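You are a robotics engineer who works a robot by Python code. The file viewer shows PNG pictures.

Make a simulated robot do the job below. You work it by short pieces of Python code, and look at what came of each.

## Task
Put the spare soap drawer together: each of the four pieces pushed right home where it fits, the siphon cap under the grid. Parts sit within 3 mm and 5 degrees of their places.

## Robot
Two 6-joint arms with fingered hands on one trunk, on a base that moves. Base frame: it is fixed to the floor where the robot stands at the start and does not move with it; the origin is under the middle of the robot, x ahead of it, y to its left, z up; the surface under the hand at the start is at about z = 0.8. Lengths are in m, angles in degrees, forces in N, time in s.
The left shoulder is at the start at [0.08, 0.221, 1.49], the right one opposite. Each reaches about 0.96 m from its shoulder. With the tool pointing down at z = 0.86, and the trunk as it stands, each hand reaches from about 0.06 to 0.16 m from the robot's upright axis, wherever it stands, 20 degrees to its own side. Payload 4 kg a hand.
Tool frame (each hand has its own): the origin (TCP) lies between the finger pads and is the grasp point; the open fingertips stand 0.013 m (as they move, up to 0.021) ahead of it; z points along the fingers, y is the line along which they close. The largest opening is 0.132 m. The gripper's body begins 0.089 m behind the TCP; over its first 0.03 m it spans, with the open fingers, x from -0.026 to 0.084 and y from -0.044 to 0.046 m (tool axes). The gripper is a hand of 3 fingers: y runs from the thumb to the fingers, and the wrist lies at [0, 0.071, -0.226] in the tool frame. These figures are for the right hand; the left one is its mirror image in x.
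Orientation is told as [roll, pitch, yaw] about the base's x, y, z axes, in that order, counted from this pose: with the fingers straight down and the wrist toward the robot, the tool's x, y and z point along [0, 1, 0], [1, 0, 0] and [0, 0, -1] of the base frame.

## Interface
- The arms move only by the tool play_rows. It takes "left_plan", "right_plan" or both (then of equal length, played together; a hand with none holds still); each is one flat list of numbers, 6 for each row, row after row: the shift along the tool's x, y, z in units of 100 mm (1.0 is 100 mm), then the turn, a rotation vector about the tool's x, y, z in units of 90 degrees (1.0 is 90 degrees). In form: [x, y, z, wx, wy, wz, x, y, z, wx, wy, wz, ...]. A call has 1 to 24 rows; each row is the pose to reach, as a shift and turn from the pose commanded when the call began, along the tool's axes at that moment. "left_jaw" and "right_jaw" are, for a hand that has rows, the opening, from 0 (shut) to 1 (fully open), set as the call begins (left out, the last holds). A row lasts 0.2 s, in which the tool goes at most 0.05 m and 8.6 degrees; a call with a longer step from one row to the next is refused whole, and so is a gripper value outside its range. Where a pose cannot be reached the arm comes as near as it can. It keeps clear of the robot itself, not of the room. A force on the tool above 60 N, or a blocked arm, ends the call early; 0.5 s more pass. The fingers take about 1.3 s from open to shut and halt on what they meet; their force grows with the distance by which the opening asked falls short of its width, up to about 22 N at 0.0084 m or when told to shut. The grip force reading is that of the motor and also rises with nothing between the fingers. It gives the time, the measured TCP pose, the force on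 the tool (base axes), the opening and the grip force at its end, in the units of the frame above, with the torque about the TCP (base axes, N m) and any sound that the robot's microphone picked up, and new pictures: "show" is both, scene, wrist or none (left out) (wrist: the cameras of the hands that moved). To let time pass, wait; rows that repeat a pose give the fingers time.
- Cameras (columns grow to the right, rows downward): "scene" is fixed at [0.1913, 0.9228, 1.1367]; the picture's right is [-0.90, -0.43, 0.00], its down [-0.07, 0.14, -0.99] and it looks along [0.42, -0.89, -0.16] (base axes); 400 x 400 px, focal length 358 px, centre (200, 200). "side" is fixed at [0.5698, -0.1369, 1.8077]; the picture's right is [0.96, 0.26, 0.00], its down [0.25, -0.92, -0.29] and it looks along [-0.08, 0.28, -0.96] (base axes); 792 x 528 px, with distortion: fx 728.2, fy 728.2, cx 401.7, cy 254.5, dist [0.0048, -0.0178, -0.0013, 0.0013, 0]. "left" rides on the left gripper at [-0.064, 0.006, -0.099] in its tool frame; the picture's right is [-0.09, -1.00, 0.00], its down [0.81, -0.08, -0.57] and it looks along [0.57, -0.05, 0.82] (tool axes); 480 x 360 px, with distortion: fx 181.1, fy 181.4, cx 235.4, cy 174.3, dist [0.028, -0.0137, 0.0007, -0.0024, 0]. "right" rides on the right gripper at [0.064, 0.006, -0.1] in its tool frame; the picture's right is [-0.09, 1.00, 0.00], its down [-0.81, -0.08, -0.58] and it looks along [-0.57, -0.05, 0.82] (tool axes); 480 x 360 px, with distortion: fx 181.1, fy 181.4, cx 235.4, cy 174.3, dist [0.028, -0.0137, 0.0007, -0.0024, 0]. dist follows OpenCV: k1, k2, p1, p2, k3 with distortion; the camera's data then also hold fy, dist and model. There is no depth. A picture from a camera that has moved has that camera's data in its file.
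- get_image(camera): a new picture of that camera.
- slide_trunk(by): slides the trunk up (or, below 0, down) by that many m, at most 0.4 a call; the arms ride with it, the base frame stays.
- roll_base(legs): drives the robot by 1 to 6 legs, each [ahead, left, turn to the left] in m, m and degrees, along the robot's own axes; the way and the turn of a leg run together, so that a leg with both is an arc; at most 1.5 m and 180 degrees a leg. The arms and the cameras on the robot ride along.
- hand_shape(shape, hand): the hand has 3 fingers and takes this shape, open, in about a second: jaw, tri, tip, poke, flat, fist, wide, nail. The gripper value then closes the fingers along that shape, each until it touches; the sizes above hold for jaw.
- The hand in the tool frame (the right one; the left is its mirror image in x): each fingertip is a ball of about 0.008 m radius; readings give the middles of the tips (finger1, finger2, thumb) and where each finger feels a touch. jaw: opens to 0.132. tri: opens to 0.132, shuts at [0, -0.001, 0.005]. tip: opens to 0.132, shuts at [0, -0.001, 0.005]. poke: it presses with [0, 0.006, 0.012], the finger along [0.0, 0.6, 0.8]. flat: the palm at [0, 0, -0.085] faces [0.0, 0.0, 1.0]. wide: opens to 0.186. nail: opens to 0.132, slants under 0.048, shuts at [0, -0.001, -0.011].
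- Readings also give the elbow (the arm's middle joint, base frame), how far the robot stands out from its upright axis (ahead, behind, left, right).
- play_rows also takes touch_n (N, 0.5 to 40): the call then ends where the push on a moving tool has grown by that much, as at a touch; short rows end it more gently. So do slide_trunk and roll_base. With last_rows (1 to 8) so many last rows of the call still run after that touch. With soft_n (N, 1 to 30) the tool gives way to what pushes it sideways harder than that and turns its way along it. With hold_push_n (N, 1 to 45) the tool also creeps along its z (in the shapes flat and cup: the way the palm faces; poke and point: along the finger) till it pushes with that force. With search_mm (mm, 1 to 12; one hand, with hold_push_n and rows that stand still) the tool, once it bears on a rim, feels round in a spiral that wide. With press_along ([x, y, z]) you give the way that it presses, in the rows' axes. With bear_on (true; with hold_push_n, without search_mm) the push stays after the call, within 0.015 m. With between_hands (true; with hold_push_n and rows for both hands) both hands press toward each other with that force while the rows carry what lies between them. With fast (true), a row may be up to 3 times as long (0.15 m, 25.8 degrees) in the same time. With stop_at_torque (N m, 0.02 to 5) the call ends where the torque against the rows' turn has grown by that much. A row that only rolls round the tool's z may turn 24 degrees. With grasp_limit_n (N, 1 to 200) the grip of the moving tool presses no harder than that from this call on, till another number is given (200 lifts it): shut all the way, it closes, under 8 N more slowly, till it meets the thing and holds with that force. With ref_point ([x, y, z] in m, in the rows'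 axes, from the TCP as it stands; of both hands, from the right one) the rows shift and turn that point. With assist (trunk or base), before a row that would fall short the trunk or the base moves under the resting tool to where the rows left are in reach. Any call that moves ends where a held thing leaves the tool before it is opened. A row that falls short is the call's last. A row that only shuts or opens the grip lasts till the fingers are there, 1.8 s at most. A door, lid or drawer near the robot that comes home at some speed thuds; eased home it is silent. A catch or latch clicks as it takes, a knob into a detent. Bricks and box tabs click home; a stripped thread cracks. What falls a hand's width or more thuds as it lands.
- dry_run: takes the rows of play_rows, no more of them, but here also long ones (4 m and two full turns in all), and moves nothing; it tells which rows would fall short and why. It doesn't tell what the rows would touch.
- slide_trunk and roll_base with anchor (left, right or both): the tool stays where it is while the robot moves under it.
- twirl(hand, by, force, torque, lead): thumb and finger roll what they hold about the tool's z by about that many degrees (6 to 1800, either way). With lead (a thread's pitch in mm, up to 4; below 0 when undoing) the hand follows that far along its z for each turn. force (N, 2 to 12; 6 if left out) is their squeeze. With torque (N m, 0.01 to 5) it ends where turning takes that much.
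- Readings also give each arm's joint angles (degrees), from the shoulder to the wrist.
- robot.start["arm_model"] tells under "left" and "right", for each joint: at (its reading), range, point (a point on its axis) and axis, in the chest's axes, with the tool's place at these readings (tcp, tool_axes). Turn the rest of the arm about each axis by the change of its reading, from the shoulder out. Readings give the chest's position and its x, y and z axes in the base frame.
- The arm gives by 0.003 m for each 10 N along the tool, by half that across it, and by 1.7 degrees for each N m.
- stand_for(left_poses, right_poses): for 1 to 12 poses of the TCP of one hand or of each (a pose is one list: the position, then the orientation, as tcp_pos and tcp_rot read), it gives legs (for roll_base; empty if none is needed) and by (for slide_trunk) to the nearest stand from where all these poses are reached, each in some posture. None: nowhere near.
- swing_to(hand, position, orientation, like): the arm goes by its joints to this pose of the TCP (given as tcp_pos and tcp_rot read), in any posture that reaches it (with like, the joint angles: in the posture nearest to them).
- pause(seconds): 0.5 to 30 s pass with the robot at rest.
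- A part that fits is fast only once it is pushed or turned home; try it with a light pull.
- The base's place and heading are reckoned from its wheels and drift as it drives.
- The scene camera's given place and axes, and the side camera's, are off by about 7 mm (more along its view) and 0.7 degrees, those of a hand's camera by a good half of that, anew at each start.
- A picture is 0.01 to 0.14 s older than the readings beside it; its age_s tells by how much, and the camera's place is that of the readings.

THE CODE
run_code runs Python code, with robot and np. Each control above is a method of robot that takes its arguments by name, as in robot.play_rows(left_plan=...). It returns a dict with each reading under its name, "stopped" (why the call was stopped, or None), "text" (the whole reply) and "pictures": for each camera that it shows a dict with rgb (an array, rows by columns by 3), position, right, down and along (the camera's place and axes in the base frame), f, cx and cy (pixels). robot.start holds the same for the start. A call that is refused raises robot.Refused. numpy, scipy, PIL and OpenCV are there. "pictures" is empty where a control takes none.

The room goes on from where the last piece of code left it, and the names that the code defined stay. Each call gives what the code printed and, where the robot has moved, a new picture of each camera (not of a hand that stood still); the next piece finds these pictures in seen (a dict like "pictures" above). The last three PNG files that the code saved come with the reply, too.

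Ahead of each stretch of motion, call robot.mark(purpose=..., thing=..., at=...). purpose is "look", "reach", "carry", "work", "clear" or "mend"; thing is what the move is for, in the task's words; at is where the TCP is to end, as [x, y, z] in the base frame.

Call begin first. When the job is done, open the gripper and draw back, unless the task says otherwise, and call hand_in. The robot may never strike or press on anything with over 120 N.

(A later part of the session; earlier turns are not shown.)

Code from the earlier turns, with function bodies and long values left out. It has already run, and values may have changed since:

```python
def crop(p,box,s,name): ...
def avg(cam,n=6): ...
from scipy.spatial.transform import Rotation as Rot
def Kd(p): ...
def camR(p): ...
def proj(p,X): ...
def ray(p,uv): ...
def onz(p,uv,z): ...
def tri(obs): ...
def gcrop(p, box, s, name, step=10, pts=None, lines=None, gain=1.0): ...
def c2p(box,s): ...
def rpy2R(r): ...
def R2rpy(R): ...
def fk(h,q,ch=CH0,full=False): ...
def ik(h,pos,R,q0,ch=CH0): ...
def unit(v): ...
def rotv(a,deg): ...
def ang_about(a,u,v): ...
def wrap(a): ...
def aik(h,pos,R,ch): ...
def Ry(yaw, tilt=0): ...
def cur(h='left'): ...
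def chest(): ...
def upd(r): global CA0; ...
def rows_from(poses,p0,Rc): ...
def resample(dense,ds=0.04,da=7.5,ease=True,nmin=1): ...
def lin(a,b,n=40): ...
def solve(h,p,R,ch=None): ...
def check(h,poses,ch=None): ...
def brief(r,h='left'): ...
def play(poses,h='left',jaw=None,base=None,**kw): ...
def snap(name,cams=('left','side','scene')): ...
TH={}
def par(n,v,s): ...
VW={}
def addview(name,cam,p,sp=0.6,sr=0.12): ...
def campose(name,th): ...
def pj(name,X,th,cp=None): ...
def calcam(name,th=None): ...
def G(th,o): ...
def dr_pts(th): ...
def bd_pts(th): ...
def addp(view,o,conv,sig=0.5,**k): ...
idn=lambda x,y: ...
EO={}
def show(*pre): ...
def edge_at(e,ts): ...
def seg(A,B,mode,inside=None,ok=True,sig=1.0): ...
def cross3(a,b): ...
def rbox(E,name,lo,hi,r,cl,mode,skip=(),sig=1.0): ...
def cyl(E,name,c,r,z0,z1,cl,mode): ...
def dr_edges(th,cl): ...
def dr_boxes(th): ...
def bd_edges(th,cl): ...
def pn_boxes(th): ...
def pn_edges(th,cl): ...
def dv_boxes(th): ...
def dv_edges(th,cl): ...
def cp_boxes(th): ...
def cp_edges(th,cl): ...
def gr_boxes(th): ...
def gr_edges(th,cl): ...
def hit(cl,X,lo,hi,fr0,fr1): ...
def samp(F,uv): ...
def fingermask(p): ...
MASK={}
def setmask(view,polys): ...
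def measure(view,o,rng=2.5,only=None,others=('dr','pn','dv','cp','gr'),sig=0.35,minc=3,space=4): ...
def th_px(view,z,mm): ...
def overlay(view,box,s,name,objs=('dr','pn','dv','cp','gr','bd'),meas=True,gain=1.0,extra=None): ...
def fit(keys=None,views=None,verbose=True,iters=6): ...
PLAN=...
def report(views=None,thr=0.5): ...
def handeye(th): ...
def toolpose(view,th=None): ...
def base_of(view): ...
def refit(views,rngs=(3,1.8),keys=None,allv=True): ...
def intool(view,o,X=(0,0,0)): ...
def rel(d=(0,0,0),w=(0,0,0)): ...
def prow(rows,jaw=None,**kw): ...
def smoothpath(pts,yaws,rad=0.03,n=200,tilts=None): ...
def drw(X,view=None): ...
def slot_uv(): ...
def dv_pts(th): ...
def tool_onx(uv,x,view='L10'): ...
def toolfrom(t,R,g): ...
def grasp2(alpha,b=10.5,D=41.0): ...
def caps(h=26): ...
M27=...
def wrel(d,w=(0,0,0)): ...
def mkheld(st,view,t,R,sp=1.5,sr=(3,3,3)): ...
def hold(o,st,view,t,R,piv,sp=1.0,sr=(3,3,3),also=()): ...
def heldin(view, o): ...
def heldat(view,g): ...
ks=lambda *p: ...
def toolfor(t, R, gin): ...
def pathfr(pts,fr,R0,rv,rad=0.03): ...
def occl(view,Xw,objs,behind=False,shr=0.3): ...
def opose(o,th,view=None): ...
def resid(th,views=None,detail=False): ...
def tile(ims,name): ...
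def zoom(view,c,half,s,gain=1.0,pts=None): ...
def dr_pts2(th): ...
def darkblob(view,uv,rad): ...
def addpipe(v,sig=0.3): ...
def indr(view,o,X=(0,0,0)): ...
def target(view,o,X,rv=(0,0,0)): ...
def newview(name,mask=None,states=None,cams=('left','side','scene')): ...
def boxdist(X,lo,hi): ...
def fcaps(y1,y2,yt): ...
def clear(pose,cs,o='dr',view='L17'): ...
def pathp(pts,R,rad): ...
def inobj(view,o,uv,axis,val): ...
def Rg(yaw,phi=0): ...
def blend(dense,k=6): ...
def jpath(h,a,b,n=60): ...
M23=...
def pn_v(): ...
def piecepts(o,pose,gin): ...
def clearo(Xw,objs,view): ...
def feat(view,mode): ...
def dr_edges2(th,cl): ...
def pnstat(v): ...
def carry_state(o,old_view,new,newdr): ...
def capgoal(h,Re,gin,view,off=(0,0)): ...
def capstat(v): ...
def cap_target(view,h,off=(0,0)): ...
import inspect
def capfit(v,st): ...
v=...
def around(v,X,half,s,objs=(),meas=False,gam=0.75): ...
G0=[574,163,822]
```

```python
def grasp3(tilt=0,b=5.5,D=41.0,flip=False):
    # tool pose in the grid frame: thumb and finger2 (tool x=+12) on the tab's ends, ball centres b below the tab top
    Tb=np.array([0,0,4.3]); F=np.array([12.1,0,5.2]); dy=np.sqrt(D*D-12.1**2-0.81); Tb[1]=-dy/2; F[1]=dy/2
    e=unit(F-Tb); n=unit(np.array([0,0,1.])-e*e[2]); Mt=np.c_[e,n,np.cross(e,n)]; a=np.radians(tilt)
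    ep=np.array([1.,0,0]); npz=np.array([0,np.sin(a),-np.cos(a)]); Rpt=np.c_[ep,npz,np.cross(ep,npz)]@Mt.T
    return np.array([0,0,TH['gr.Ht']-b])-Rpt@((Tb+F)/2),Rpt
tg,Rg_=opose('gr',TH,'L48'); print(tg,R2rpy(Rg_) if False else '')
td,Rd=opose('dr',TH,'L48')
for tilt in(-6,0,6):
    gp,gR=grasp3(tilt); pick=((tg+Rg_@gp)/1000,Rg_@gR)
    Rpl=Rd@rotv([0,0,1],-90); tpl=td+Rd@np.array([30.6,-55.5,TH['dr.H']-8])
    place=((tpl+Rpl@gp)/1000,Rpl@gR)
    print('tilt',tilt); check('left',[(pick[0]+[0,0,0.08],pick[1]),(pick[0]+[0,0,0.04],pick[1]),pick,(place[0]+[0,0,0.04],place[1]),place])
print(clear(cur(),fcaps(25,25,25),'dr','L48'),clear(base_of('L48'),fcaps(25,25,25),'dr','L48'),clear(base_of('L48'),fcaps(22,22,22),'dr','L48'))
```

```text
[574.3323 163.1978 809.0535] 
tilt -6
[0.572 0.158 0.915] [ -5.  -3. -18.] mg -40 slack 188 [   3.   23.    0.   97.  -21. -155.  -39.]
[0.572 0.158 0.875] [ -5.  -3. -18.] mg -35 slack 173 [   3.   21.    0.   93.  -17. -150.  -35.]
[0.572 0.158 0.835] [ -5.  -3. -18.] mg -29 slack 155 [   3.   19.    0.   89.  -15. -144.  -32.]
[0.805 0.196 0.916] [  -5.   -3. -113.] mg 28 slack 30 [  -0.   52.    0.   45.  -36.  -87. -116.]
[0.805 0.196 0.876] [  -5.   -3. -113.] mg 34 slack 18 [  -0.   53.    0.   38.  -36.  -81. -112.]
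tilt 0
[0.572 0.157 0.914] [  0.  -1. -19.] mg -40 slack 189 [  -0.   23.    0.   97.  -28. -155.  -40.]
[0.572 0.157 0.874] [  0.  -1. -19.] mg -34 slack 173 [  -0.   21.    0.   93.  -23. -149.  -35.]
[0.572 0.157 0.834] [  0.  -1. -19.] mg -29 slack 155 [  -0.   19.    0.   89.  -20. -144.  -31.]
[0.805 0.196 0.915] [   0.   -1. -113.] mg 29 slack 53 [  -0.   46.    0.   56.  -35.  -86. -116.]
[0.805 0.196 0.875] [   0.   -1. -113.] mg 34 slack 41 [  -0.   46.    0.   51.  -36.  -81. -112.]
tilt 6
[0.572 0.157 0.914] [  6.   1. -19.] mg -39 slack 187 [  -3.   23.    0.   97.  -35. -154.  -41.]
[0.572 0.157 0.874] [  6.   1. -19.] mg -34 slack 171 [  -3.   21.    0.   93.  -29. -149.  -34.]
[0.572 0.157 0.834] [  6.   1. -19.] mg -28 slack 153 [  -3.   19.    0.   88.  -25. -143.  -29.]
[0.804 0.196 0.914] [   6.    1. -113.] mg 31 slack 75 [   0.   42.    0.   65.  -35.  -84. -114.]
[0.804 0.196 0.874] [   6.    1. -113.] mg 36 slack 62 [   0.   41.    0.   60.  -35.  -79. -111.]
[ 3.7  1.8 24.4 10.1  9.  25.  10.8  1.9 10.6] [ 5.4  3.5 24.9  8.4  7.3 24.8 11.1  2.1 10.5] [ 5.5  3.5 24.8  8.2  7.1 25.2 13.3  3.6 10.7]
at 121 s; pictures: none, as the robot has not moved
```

```python
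def grasp3(tilt=0,b=5.5,D=41.0,fx=-12.1,sgn=-1):
    Tb=np.array([0,0,4.3]); F=np.array([fx,0,5.2]); dy=np.sqrt(D*D-12.1**2-0.81); Tb[1]=-dy/2; F[1]=dy/2
    e=unit(F-Tb); n=unit(np.array([0,0,1.])-e*e[2]); Mt=np.c_[e,n,np.cross(e,n)]; a=np.radians(tilt)
    ep=np.array([sgn*1.,0,0]); npz=np.array([0,-np.sin(a),-np.cos(a)]); Rpt=np.c_[ep,npz,np.cross(ep,npz)]@Mt.T
    return np.array([0,0,TH['gr.Ht']-b])-Rpt@((Tb+F)/2),Rpt
for tilt in(0,6,10,14,18):
    gp,gR=grasp3(tilt); pick=((tg+Rg_@gp)/1000,Rg_@gR)
    Rpl=Rd@rotv([0,0,1],90); tpl=td+Rd@np.array([30.6,-55.5,TH['dr.H']-8])
    place=((tpl+Rpl@gp)/1000,Rpl@gR)
    print('tilt',tilt); check('left',[(pick[0]+[0,0,0.08],pick[1]),(pick[0]+[0,0,0.04],pick[1]),pick,(place[0]+[0,0,0.04],place[1]),place,(place[0]-[0,0,0.015],place[1])])
```

```text
tilt 0
[0.576 0.157 0.914] [  -0.   -1. -164.] mg 4 slack 300 [   0.    6.    0.  121.  -10.  -90. -168.]
[0.576 0.157 0.874] [  -0.   -1. -164.] mg 5 slack 280 [   0.    3.    0.  117.  -10.  -83. -167.]
[0.576 0.157 0.834] [  -0.   -1. -164.] mg 6 slack 258 [   0.    1.    0.  112.  -10.  -76. -166.]
[0.816 0.195 0.915] [ -0.  -1. -78.] mg 19 slack 2 [ -1.  65.   0.  21. -38. -94. -78.]
[0.816 0.195 0.875] [ -0.  -1. -78.] mg -99 slack -10 None
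[0.816 0.195 0.86 ] [ -0.  -1. -78.] mg -99 slack -14 None
tilt 6
[0.576 0.158 0.915] [   5.   -3. -164.] mg 5 slack 299 [   4.    7.    0.  121.   -3.  -90. -167.]
[0.576 0.158 0.875] [   5.   -3. -164.] mg 5 slack 280 [   4.    4.    0.  117.   -3.  -83. -167.]
[0.576 0.158 0.835] [   5.   -3. -164.] mg 5 slack 257 [   4.    2.    0.  112.   -3.  -77. -167.]
[0.816 0.195 0.916] [  5.  -3. -79.] mg 17 slack 26 [ -0.  54.   0.  43. -38. -98. -81.]
[0.816 0.195 0.876] [  5.  -3. -79.] mg 23 slack 14 [ -0.  54.   0.  35. -37. -92. -77.]
[0.816 0.195 0.861] [  5.  -3. -79.] mg 26 slack 9 [ -0.  55.   0.  30. -37. -89. -75.]
tilt 10
[0.576 0.158 0.915] [   9.   -4. -165.] mg 5 slack 297 [   6.    7.    0.  120.    2.  -91. -167.]
[0.576 0.158 0.875] [   9.   -4. -165.] mg 5 slack 278 [   6.    4.    0.  116.    2.  -84. -167.]
[0.576 0.158 0.835] [   9.   -4. -165.] mg 5 slack 256 [   6.    2.    0.  112.    2.  -77. -167.]
[0.815 0.195 0.916] [  9.  -4. -79.] mg 17 slack 41 [ -0.  49.   0.  51. -37. -98. -81.]
[0.815 0.195 0.876] [  9.  -4. -79.] mg 22 slack 29 [ -0.  49.   0.  45. -37. -93. -77.]
[0.815 0.195 0.861] [  9.  -4. -79.] mg 24 slack 24 [ -0.  49.   0.  42. -37. -91. -76.]
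tilt 14
[0.576 0.159 0.916] [  13.   -5. -165.] mg 6 slack 294 [   9.    7.    0.  120.    6.  -91. -166.]
[0.576 0.159 0.876] [  13.   -5. -165.] mg 5 slack 275 [   9.    4.    0.  116.    6.  -84. -167.]
[0.576 0.159 0.836] [  13.   -5. -165.] mg 4 slack 253 [   9.    2.    0.  111.    7.  -77. -168.]
[0.815 0.195 0.916] [ 13.  -5. -79.] mg 18 slack 56 [ -0.  46.   0.  58. -37. -97. -81.]
[0.815 0.195 0.876] [ 13.  -5. -79.] mg 23 slack 44 [ -0.  45.   0.  52. -36. -92. -77.]
[0.815 0.195 0.861] [ 13.  -5. -79.] mg 25 slack 38 [ -0.  45.   0.  50. -36. -90. -76.]
tilt 18
[0.576 0.159 0.916] [  17.   -6. -165.] mg 6 slack 290 [  11.    7.    0.  119.   11.  -91. -166.]
[0.576 0.159 0.876] [  17.   -6. -165.] mg 5 slack 271 [  11.    5.    0.  115.   11.  -84. -167.]
[0.576 0.159 0.836] [  17.   -6. -165.] mg 3 slack 249 [  11.    2.    0.  110.   11.  -78. -169.]
[0.814 0.195 0.917] [ 17.  -6. -80.] mg 19 slack 71 [  0.  42.   0.  63. -36. -96. -80.]
[0.814 0.195 0.877] [ 17.  -6. -80.] mg 24 slack 58 [  0.  41.   0.  58. -36. -91. -76.]
[0.814 0.195 0.862] [ 17.  -6. -80.] mg 26 slack 52 [  0.  41.   0.  56. -36. -89. -75.]
at 121 s; pictures: none, as the robot has not moved
```

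```python
gp,gR=grasp3(10); pick=((tg+Rg_@gp)/1000,Rg_@gR)
pre=(pick[0]+[0,0,0.045],pick[1])
p0,R0=cur(); p0=p0.copy()
top=p0+[-0.002,0,0.072]
robot.mark(purpose='clear',thing='siphon cap',at=[float(x) for x in top.round(3)])
up=[(p0+[0,0,d],R0) for d in (0.005,0.008,0.025,0.052)]+[(top+[0,0,0.004],R0)]
t=robot.dry_run(left_plan=rows_from(up,p0,R0))['text']; print(t[:200])
if 'every row' in t:
    r=play(up,jaw=0.25)
    p1,R1=cur(); rv=Rot.from_matrix(pre[1]@R1.T).as_rotvec()
    dense=pathfr([p1,[0.77,0.19,0.925],[0.68,0.175,0.922],[0.60,0.16,0.905],pre[0]],[0,0.15,0.6,0.95,1],R1,rv,0.02)
    poses=resample(dense,0.04,7.5)
    t=robot.dry_run(left_plan=rows_from(poses,p1,R1))['text']; print(len(poses),t[:200])
    print([min(clear(p,fcaps(30,30,30),o,'L48').min() for o in('dr','dv','pn')) for p in poses])
```

```text
every row is in reach
left fingertips at the last pose, as now bent (base frame): [[0.793, 0.186, 0.906], [0.816, 0.183, 0.906], [0.808, 0.207, 0.906]]
t 123.0 pos [0.8057, 0.1949, 0.9087] rot [0.0, -4.4, -98.9] F [0.3, -0.1, -0.4] M [0.0, 0.02, 0.0] gap 0.0336 grip 0.1 
 q [0.4, 49.6, 0.0, 50.9, -35.1, -93.0, -103.6] chest [0.0655, -0.0857, 1.3312] stopped None
  > left_fingertips: [[-0.0127, 0.0249, 0.0047], [0.0123, 0.0241, 0.0043], [0.0001, -0.0256, 0.004]]
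  > left joints allow a turn about the tool's z of: [60.0, -30.0]
  > stops so far: 1
11 every row is in reach
left fingertips at the last pose, as now bent (base frame): [[0.549, 0.163, 0.875], [0.557, 0.141, 0.879], [0.601, 0.165, 0.875]]
[np.float64(39.8), np.float64(34.0), np.float64(32.1), np.float64(31.6), np.float64(32.1), np.float64(39.5), np.float64(52.3), np.float64(61.0), np.float64(74.8), np.float64(87.7), np.float64(93.3)]
at 123 s; pictures: scene, left, side
```

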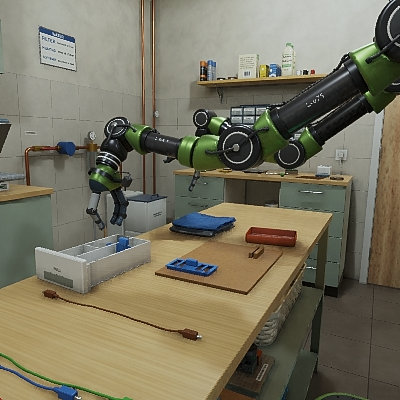

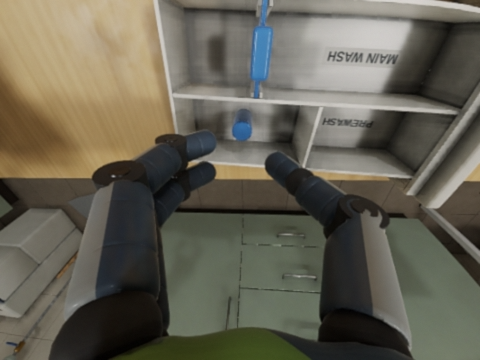

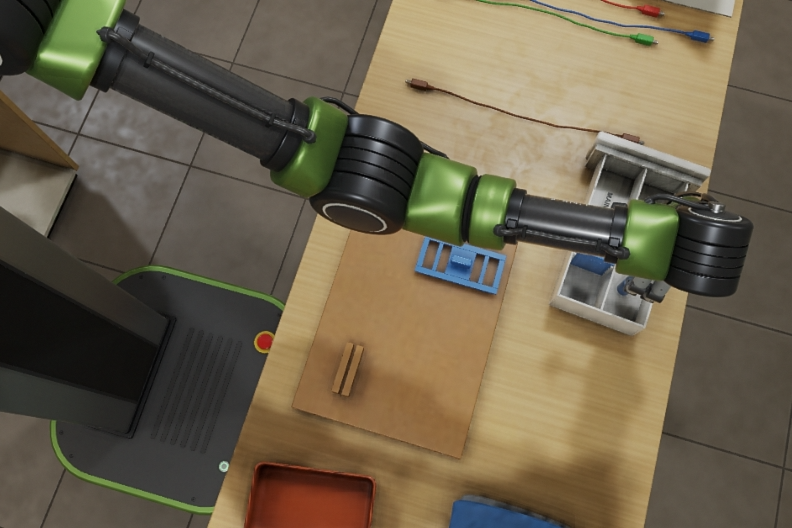

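```python
v=newview('49',M23 if 'M23' in globals() else None)
robot.mark(purpose='reach',thing='grid',at=[float(x) for x in pick[0].round(3)])
r=play(poses,base=(p1,R1),jaw=0.33)
v=newview('50',None)
```

```text
t 125.7 pos [0.5753, 0.1607, 0.8831] rot [9.4, -3.9, -164.5] F [-0.2, 0.5, 1.3] M [-0.02, -0.03, 0.01] gap 0.0445 grip 0.0 
 q [6.9, 3.9, 0.0, 118.6, 2.1, -85.3, -167.3] chest [0.0644, -0.0857, 1.3304] stopped None
  > left_fingertips: [[-0.0124, 0.0296, 0.0047], [0.0119, 0.0301, 0.0049], [0.0004, -0.0301, 0.0041]]
  > left joints allow a turn about the tool's z of: [0.0, -70.0]
  > stops so far: 1
at 126 s; pictures: scene, left, side
```

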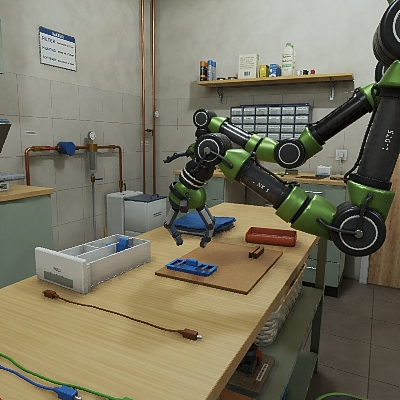

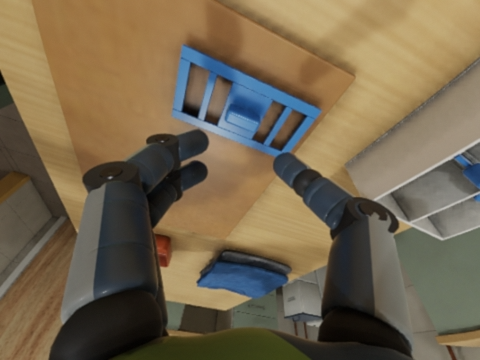

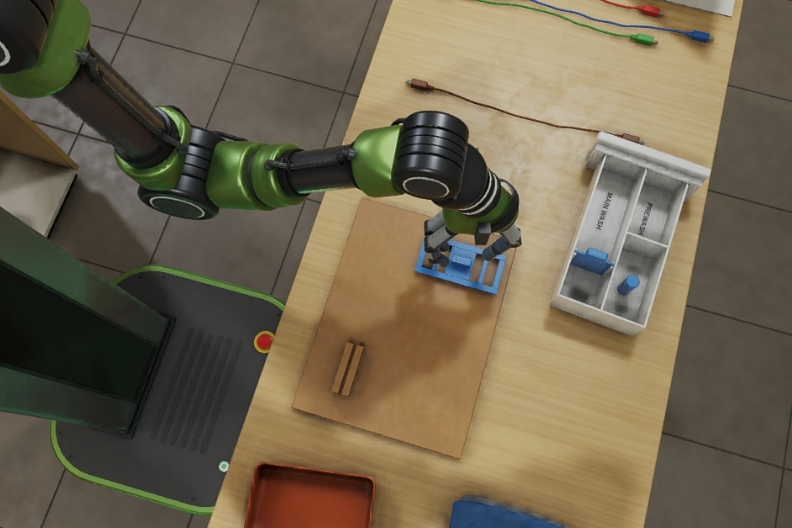

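```python
print(M27)
setmask('L50',M27)
PLAN['L50']=['gr','bd']; PLAN['L49']=['dr']
refit(['L50'],(5,2.5,1.5),ks('L50.'),False)
refit(['L49'],(2.5,1.5),ks('L49.'),False)
show('L50.') if False else print([(k,round(TH[k],2)) for k in TH if k.startswith('L50.') or k.startswith('L49.')])
im=overlay('L50',(160,35,330,165),8,None,objs=['gr']); im.save('a.png')
im=overlay('L50',(160,35,330,165),8,None,objs=[]); im.point(lambda x:255*(x/255)**0.7).save('b.png')
```

```text
[[(143, 132), (205, 125), (217, 138), (217, 183), (168, 218), (155, 250), (172, 360), (45, 360), (78, 170)], [(264, 155), (285, 148), (348, 192), (398, 208), (420, 360), (313, 360), (322, 230), (268, 180)]]
rms 0.18 n 122 it 1
rms 0.17 n 124 it 0
rms 0.17 n 124 it 0
rms 0.31 n 134 it 1
rms 0.3 n 136 it 0
[('L49.p0', -0.35), ('L49.r0', -0.01), ('L49.p1', 0.05), ('L49.r1', 0.1), ('L49.p2', -0.23), ('L49.r2', -0.22), ('L50.p0', -0.48), ('L50.r0', 0.01), ('L50.p1', 0.52), ('L50.r1', -0.05), ('L50.p2', -0.52), ('L50.r2', 0.02)]
at 126 s; pictures: a.png, b.png
```

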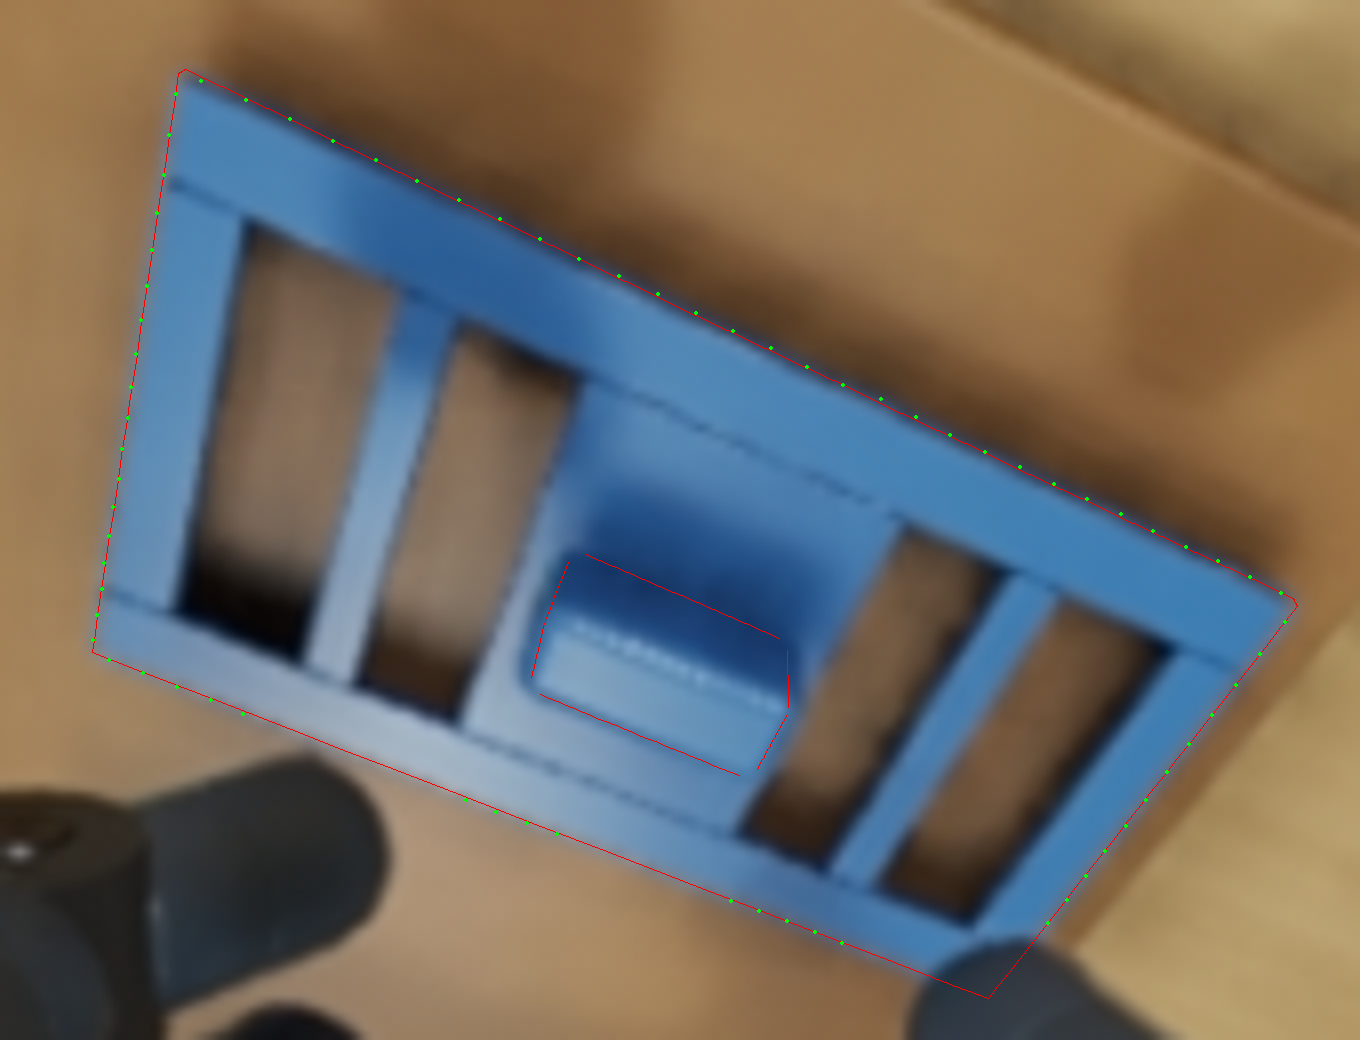

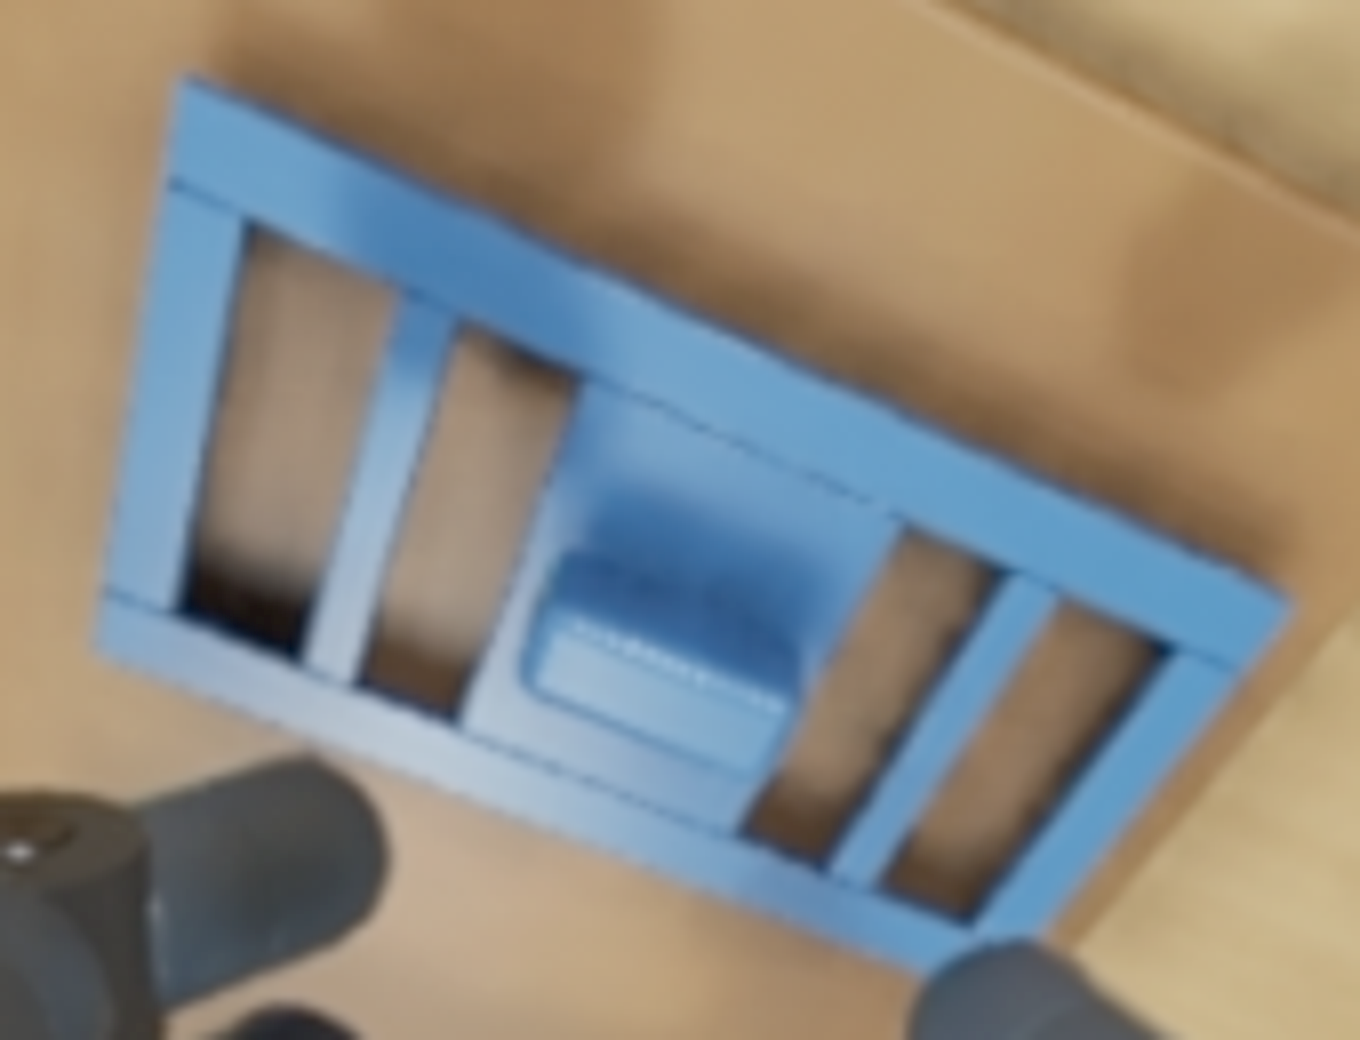

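```python
TH['gr.Lt']=28.3; TH['gr.Tt']=11.5; TH['gr.r']=2.0; TH['gr.Ht']=26.0
tile([around('L50',[574,163,828],(30,24),12,objs=['gr']),around('S1',[574,163,828],(20,18),16,objs=['gr'])],'a.png')
tile([around('C',G0,(30,16),20,objs=['gr']),around('C_50',G0,(30,16),20,objs=[])],'b.png')
b=base_of('L50'); tg,Rg_=opose('gr',TH,'L50'); gp,gR=grasp3(10,5.8,42.0); pick=((tg+Rg_@gp)/1000,Rg_@gR)
print(b[0],pick[0],R2rpy(b[1]),R2rpy(pick[1]))
for nm,X in(('f1',(-12.4,29.6,4.7)),('f2',(11.9,30.1,4.9)),('th',(0.4,-30.1,4.1)),('f1c',(-12.1,20.1,5.2)),('thc',(0,-20.1,4.3)),('f2c',(12.1,8,5.2))): print(nm,(gp+gR@np.array(X)).round(1))
```

```text
[0.5771 0.1601 0.8834] [0.5761 0.1583 0.8349] [   9.4776   -4.0008 -164.5991] [   9.2416   -4.0281 -165.0292]
f1 [-30.2  -2.3  21.3]
f2 [-23.6 -25.4  25. ]
th [30.7  2.5 19.8]
f1c [-21.    0.   20.2]
thc [21.  -0.  20.2]
f2c [ -2.4 -19.5  23.2]
at 126 s; pictures: a.png
```

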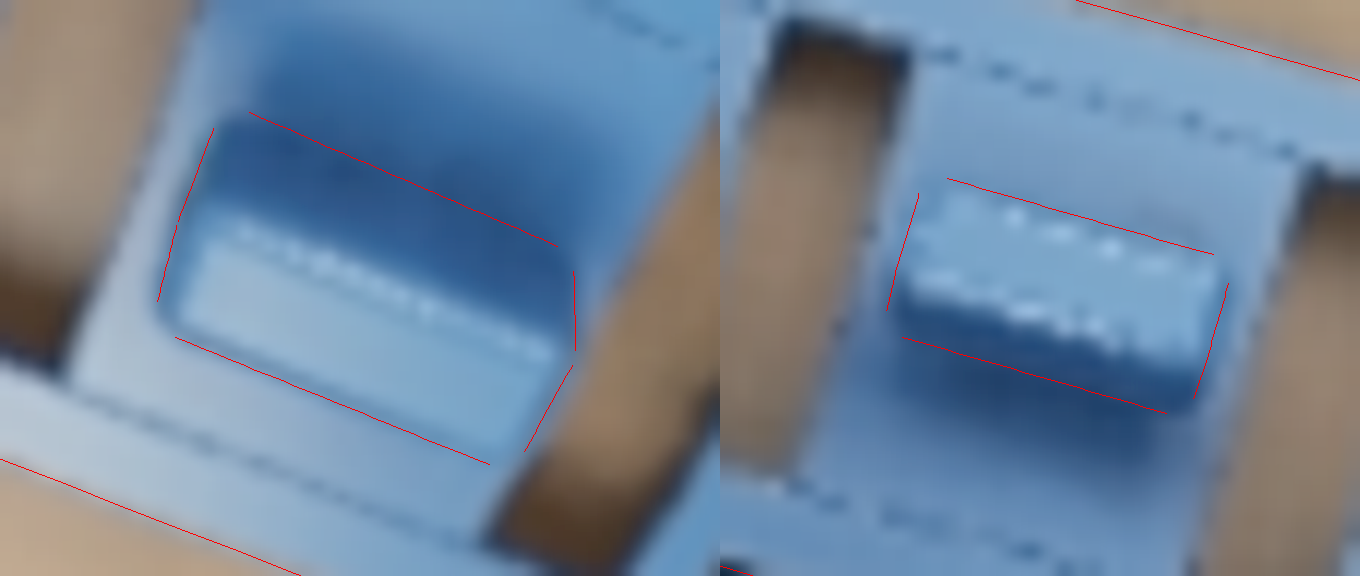

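```python
mid=(pick[0]+[0,0,0.012],pick[1])
poses=[(b[0]+(mid[0]-b[0])*0.45,pick[1]),mid,(pick[0]+[0,0,0.004],pick[1]),pick]
t=robot.dry_run(left_plan=rows_from(poses,*b))['text']; print(t[:200])
if 'every row' in t:
    r=play(poses,base=b,touch_n=2.5)
    v=newview('51',M27); PLAN[v]=['gr','bd']; refit([v],(4,2.5,1.5),ks('L51.'),False)
    tp,tR=toolpose(v); tg,Rg_=opose('gr',TH,v)
    for nm,X in(('f1c',(-12.1,20.1,5.2)),('thc',(0,-20.1,4.3)),('f2c',(12.1,8,5.2))): print(nm,(Rg_.T@(tp+tR@np.array(X)-tg)).round(1))
    overlay(v,(130,60,370,240),5,'a.png',objs=['gr'])
```

```text
every row is in reach
left fingertips at the last pose, as now bent (base frame): [[0.544, 0.161, 0.827], [0.55, 0.138, 0.831], [0.605, 0.165, 0.826]]
t 128.5 pos [0.574, 0.1587, 0.8351] rot [8.9, -4.0, -164.9] F [-0.8, 0.8, 1.6] M [0.03, -0.07, 0.01] gap 0.0433 grip 0.0 
 q [6.3, 1.0, 0.0, 113.7, 1.7, -77.7, -167.6] chest [0.0643, -0.0856, 1.3303] stopped stopped in row 4 (left hand): the force on the tool changed by as much as was asked; the commanded pose now lies on the row's line, as far along as the tool got
  > left_fingertips: [[-0.0124, 0.0296, 0.0047], [0.0119, 0.0301, 0.0049], [0.0004, -0.0301, 0.0041]]
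  > left_touch: [-, -, [-0.0048, -0.0327, 0.0147]]
  > left joints allow a turn about the tool's z of: [0.0, -80.0]
  > stops so far: 1
  > stopped in row 4 (left hand): the force on the tool changed by as much as was asked; the commanded pose now lies on the row's line, as far along as the tool got
rms 0.62 n 126 it 1
rms 0.66 n 127 it 0
rms 0.38 n 124 it 1
f1c [-21.8  -1.   22.3]
thc [20.2 -0.9 22.1]
f2c [ -3.2 -20.4  25.2]
at 128 s; pictures: scene, left, side, a.png
```

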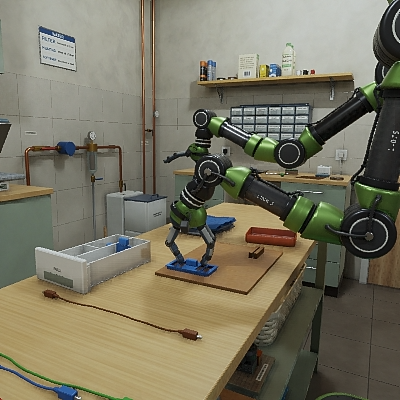

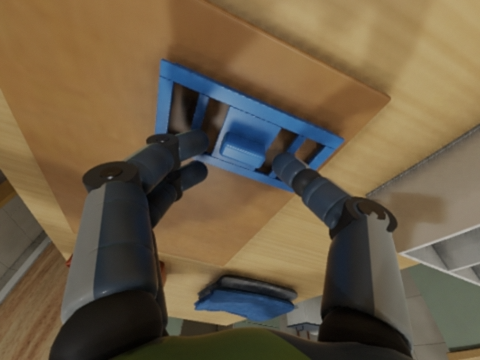

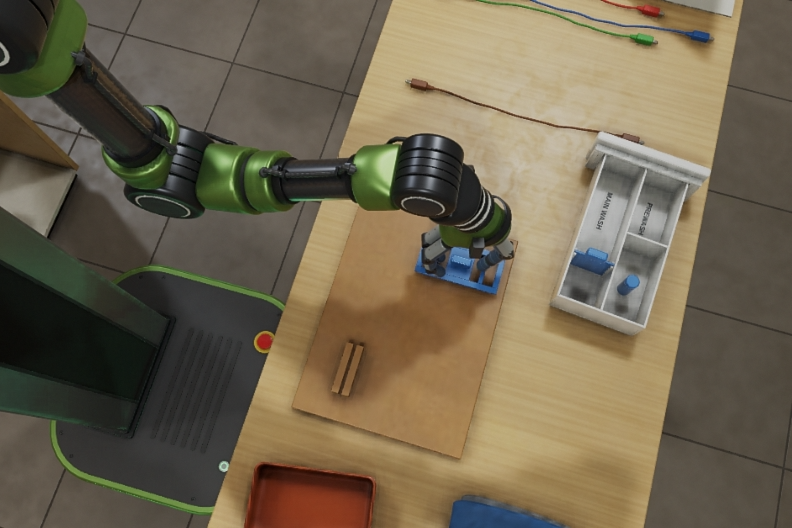

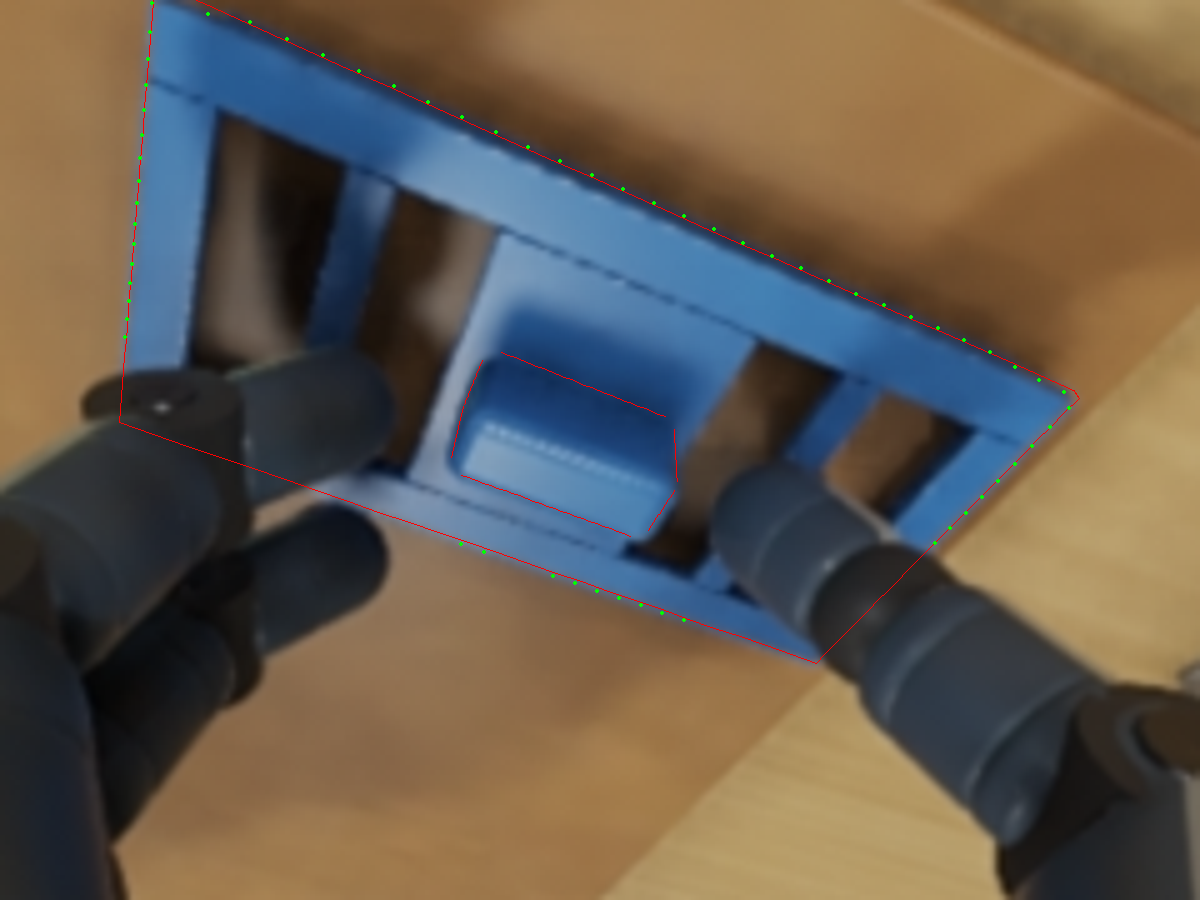

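```python
EO.pop(('L51','bd'),None); PLAN['L51']=['gr']
tg,Rg_=opose('gr',TH,'L51'); hold('gr','grA','L51',tg,Rg_,(0,0,21),sp=1.5,sr=(0.7,0.7,1.5))
refit(['L51'],(2.5,1.5),ks('grA.'),False)
def tips(v):
    tp,tR=toolpose(v); tg,Rg_=opose('gr',TH,v)
    for nm,X in(('f1c',(-12.1,20.1,5.2)),('thc',(0,-20.1,4.3)),('nail',(-4.8,-32.7,14.7))): print(nm,(Rg_.T@(tp+tR@np.array(X)-tg)).round(1))
    print('grid',tg.round(1),np.degrees(Rot.from_matrix(Rg_).as_rotvec()).round(1))
tips('L51')
overlay('L51',(140,50,360,210),6,'a.png',objs=['gr'])
# windows of the grid, on its top plane
def backg(v,uv,z,o='gr'):
    from scipy.optimize import least_squares
    t,R=opose(o,TH,v); f=lambda x:(pj(v,np.array([t+R@np.array([x[0],x[1],z])]),TH)[0]-uv); return least_squares(f,[0,0]).x.round(1)
for nm,q in dict(a=(247,218),b=(397,287),c=(457,315),d=(585,372),e=(903,517),f=(1012,568),g=(1060,592),h=(1180,648),i=(175,612),j=(460,722),k=(738,835),l=(972,928)).items():
    print(nm,backg('L50',np.array([160+q[0]/8,35+q[1]/8]),TH['gr.z2']))
```

```text
rms 0.4 n 70 it 1
rms 0.28 n 69 it 1
f1c [-21.7  -1.2  22.2]
thc [20.2 -1.  22. ]
nail [30.6  5.4 10.2]
grid [574.3 163.1 809.2] [-0.7 -0.1 -1.4]
a [-52.   21.1]
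b [-37.4  21.2]
c [-31.3  21.2]
d [-18.1  21.4]
e [17.4 21.5]
f [30.5 21.4]
g [36.5 21.2]
h [51.8 21.1]
i [-51.8 -20.7]
j [-17.9 -20.3]
k [ 18.5 -20.6]
l [ 51.7 -20.6]
at 128 s; pictures: a.png
```

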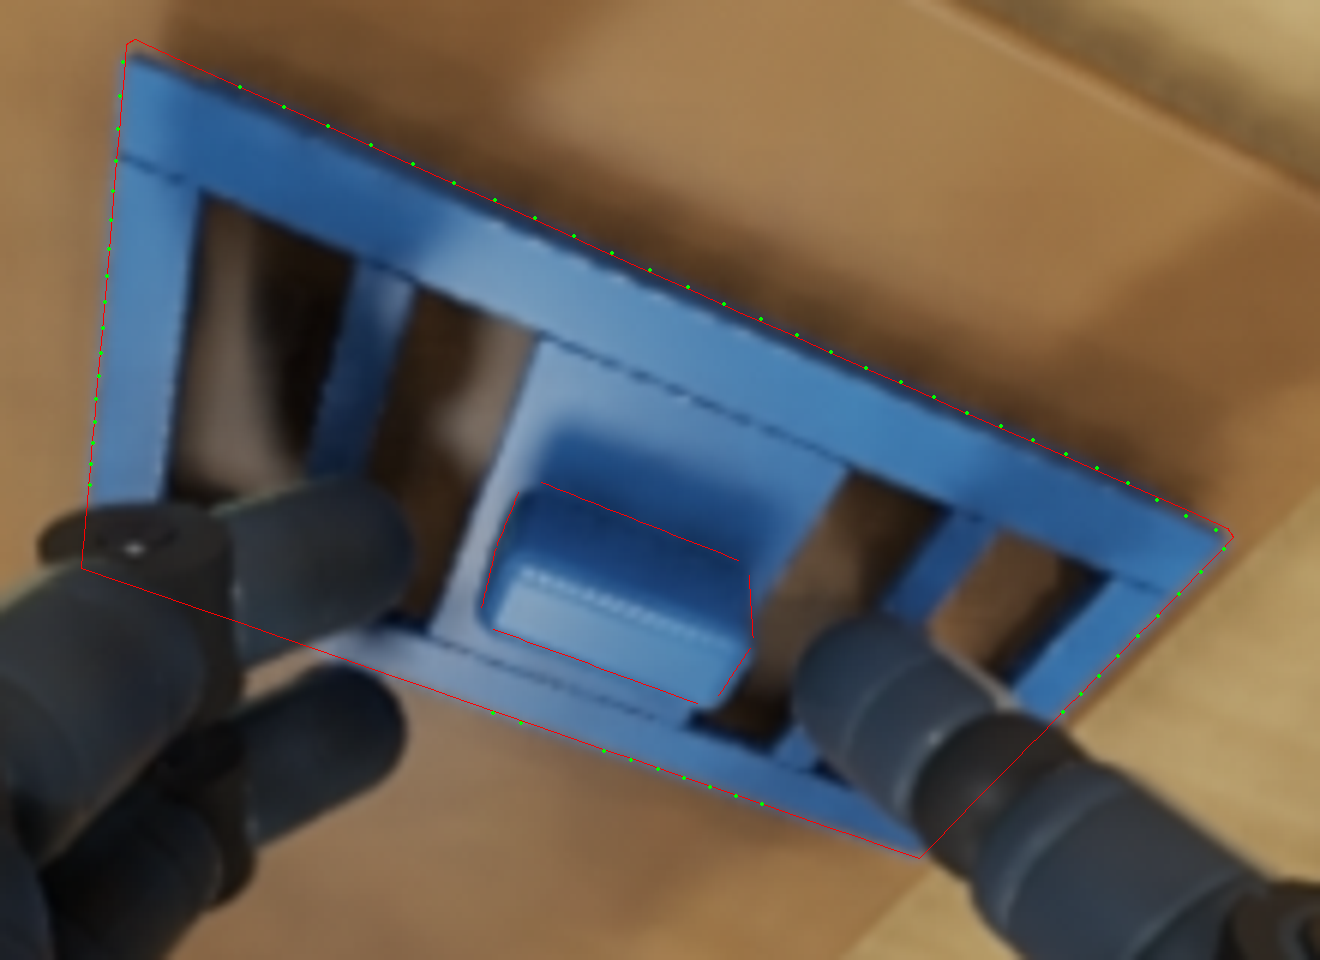

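```python
r=prow([wrel((0.5,0.5,0.6)),wrel((0.7,0.7,0.2)),wrel((0.7,0.7,-1.2)),wrel((0.7,0.7,-2.6))],jaw=0.255,touch_n=3.0)
v=newview('52',M23); VW[v]['states']['gr']='gr'; PLAN[v]=['gr']; refit([v],(4,2.5,1.5),ks('L52.'),False); tips(v)
overlay(v,(140,50,360,210),6,'a.png',objs=['gr'])
```

```text
t 130.0 pos [0.5776, 0.1594, 0.834] rot [8.9, -4.0, -164.9] F [-0.4, 0.7, 1.2] M [0.0, -0.04, 0.03] gap 0.034 grip 0.0 
 q [6.4, 1.2, 0.0, 113.0, 1.8, -77.3, -167.8] chest [0.0641, -0.0858, 1.3304] stopped None
  > left_fingertips: [[-0.0118, 0.0255, 0.0047], [0.0119, 0.0243, 0.0051], [0.0007, -0.0258, 0.0041]]
  > left_touch: [-, -, [0.005, -0.0284, 0.0143]]
  > left joints allow a turn about the tool's z of: [0.0, -80.0]
  > stops so far: 1
rms 0.64 n 67 it 1
rms 0.64 n 67 it 0
rms 0.6 n 66 it 0
f1c [-20.3  -0.5  20.1]
thc [21.7 -0.4 20.1]
nail [32.1  5.9  8.2]
grid [574.3 163.2 809.1] [ 0.   0.  -1.3]
at 130 s; pictures: scene, left, side, a.png
```

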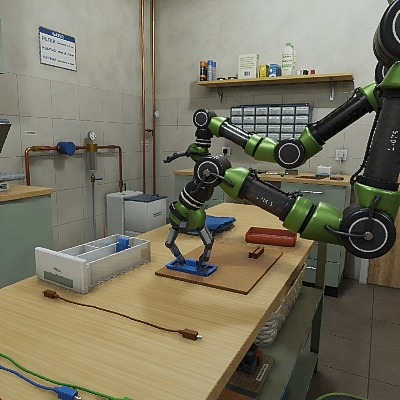

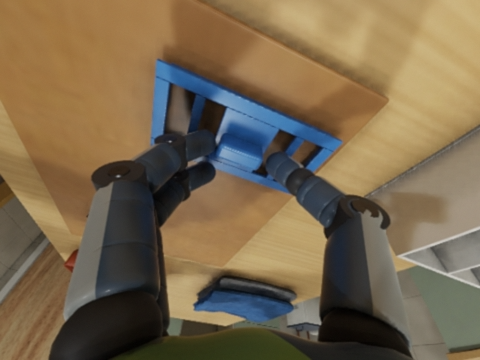

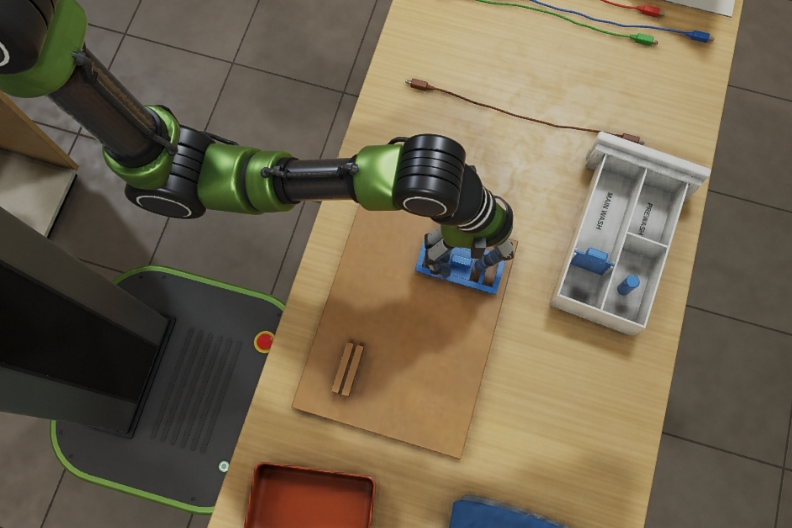

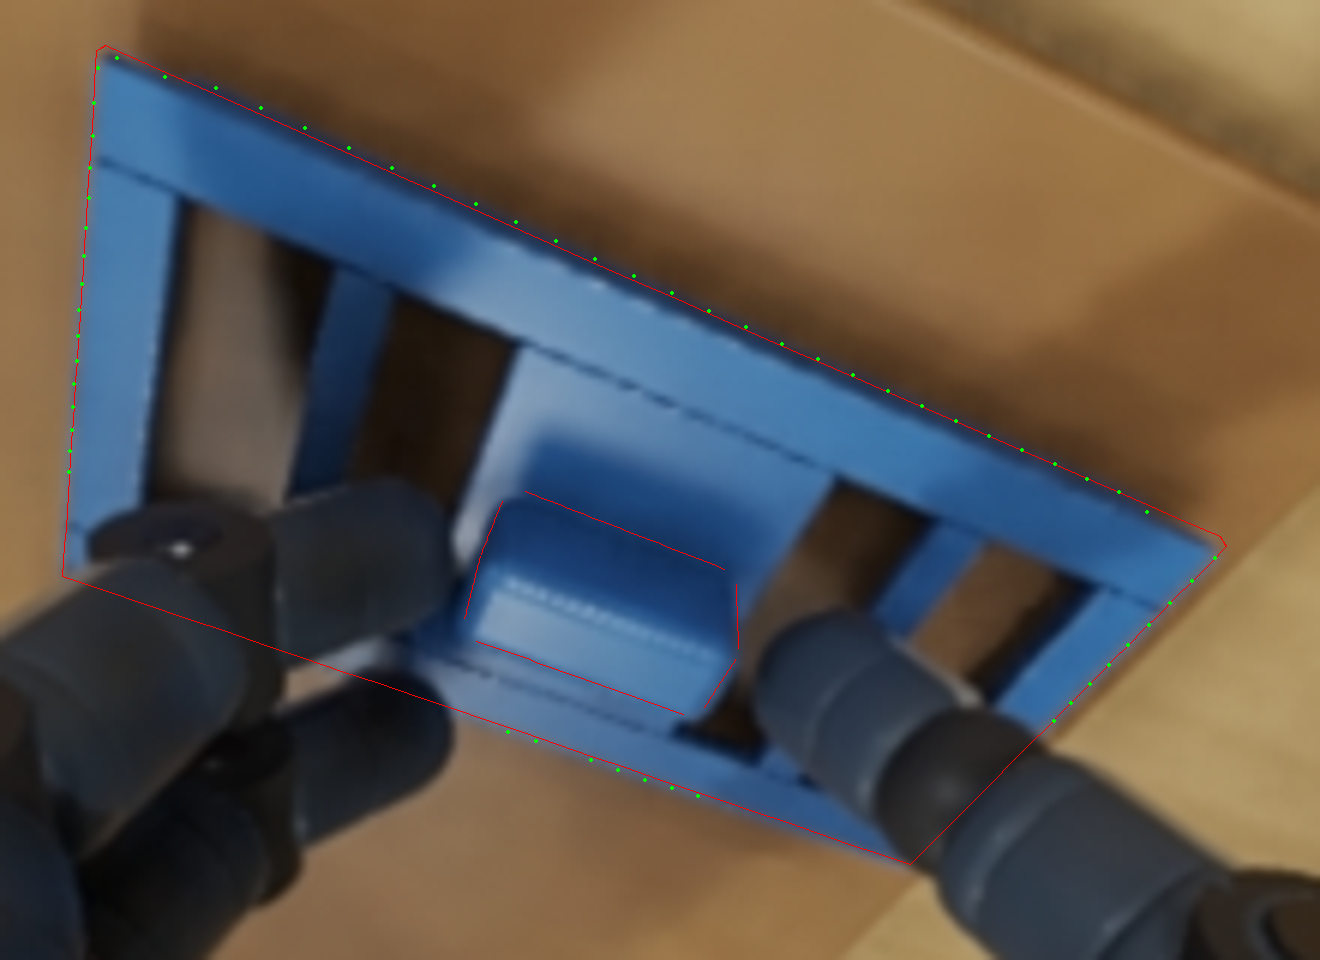

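```python
r=prow([wrel((0,0,0))]*3,jaw=0,grasp_limit_n=12)
v=newview('53',M23)
im=overlay(v,(140,50,360,210),6,None,objs=[]); im.save('a.png')
```

```text
t 131.4 pos [0.5758, 0.1594, 0.8335] rot [8.9, -4.1, -164.9] F [0.0, 0.1, -0.8] M [-0.01, 0.02, 0.01] gap 0.0191 grip 6.9 
 q [6.4, 1.2, 0.0, 112.9, 1.8, -77.2, -167.8] chest [0.0643, -0.0858, 1.3303] stopped None
  > left_mean force: [0.22, -0.14, 0.39]
  > left_fingertips: [[-0.0119, 0.0213, 0.0062], [0.0121, 0.007, 0.0058], [0.0002, -0.0231, 0.0035]]
  > left_touch: [[-0.0098, 0.0143, 0.0055], -, [-0.0019, -0.0161, 0.0039]]
  > left joints allow a turn about the tool's z of: [0.0, -80.0]
  > stops so far: 1
at 131 s; pictures: scene, left, side, a.png
```

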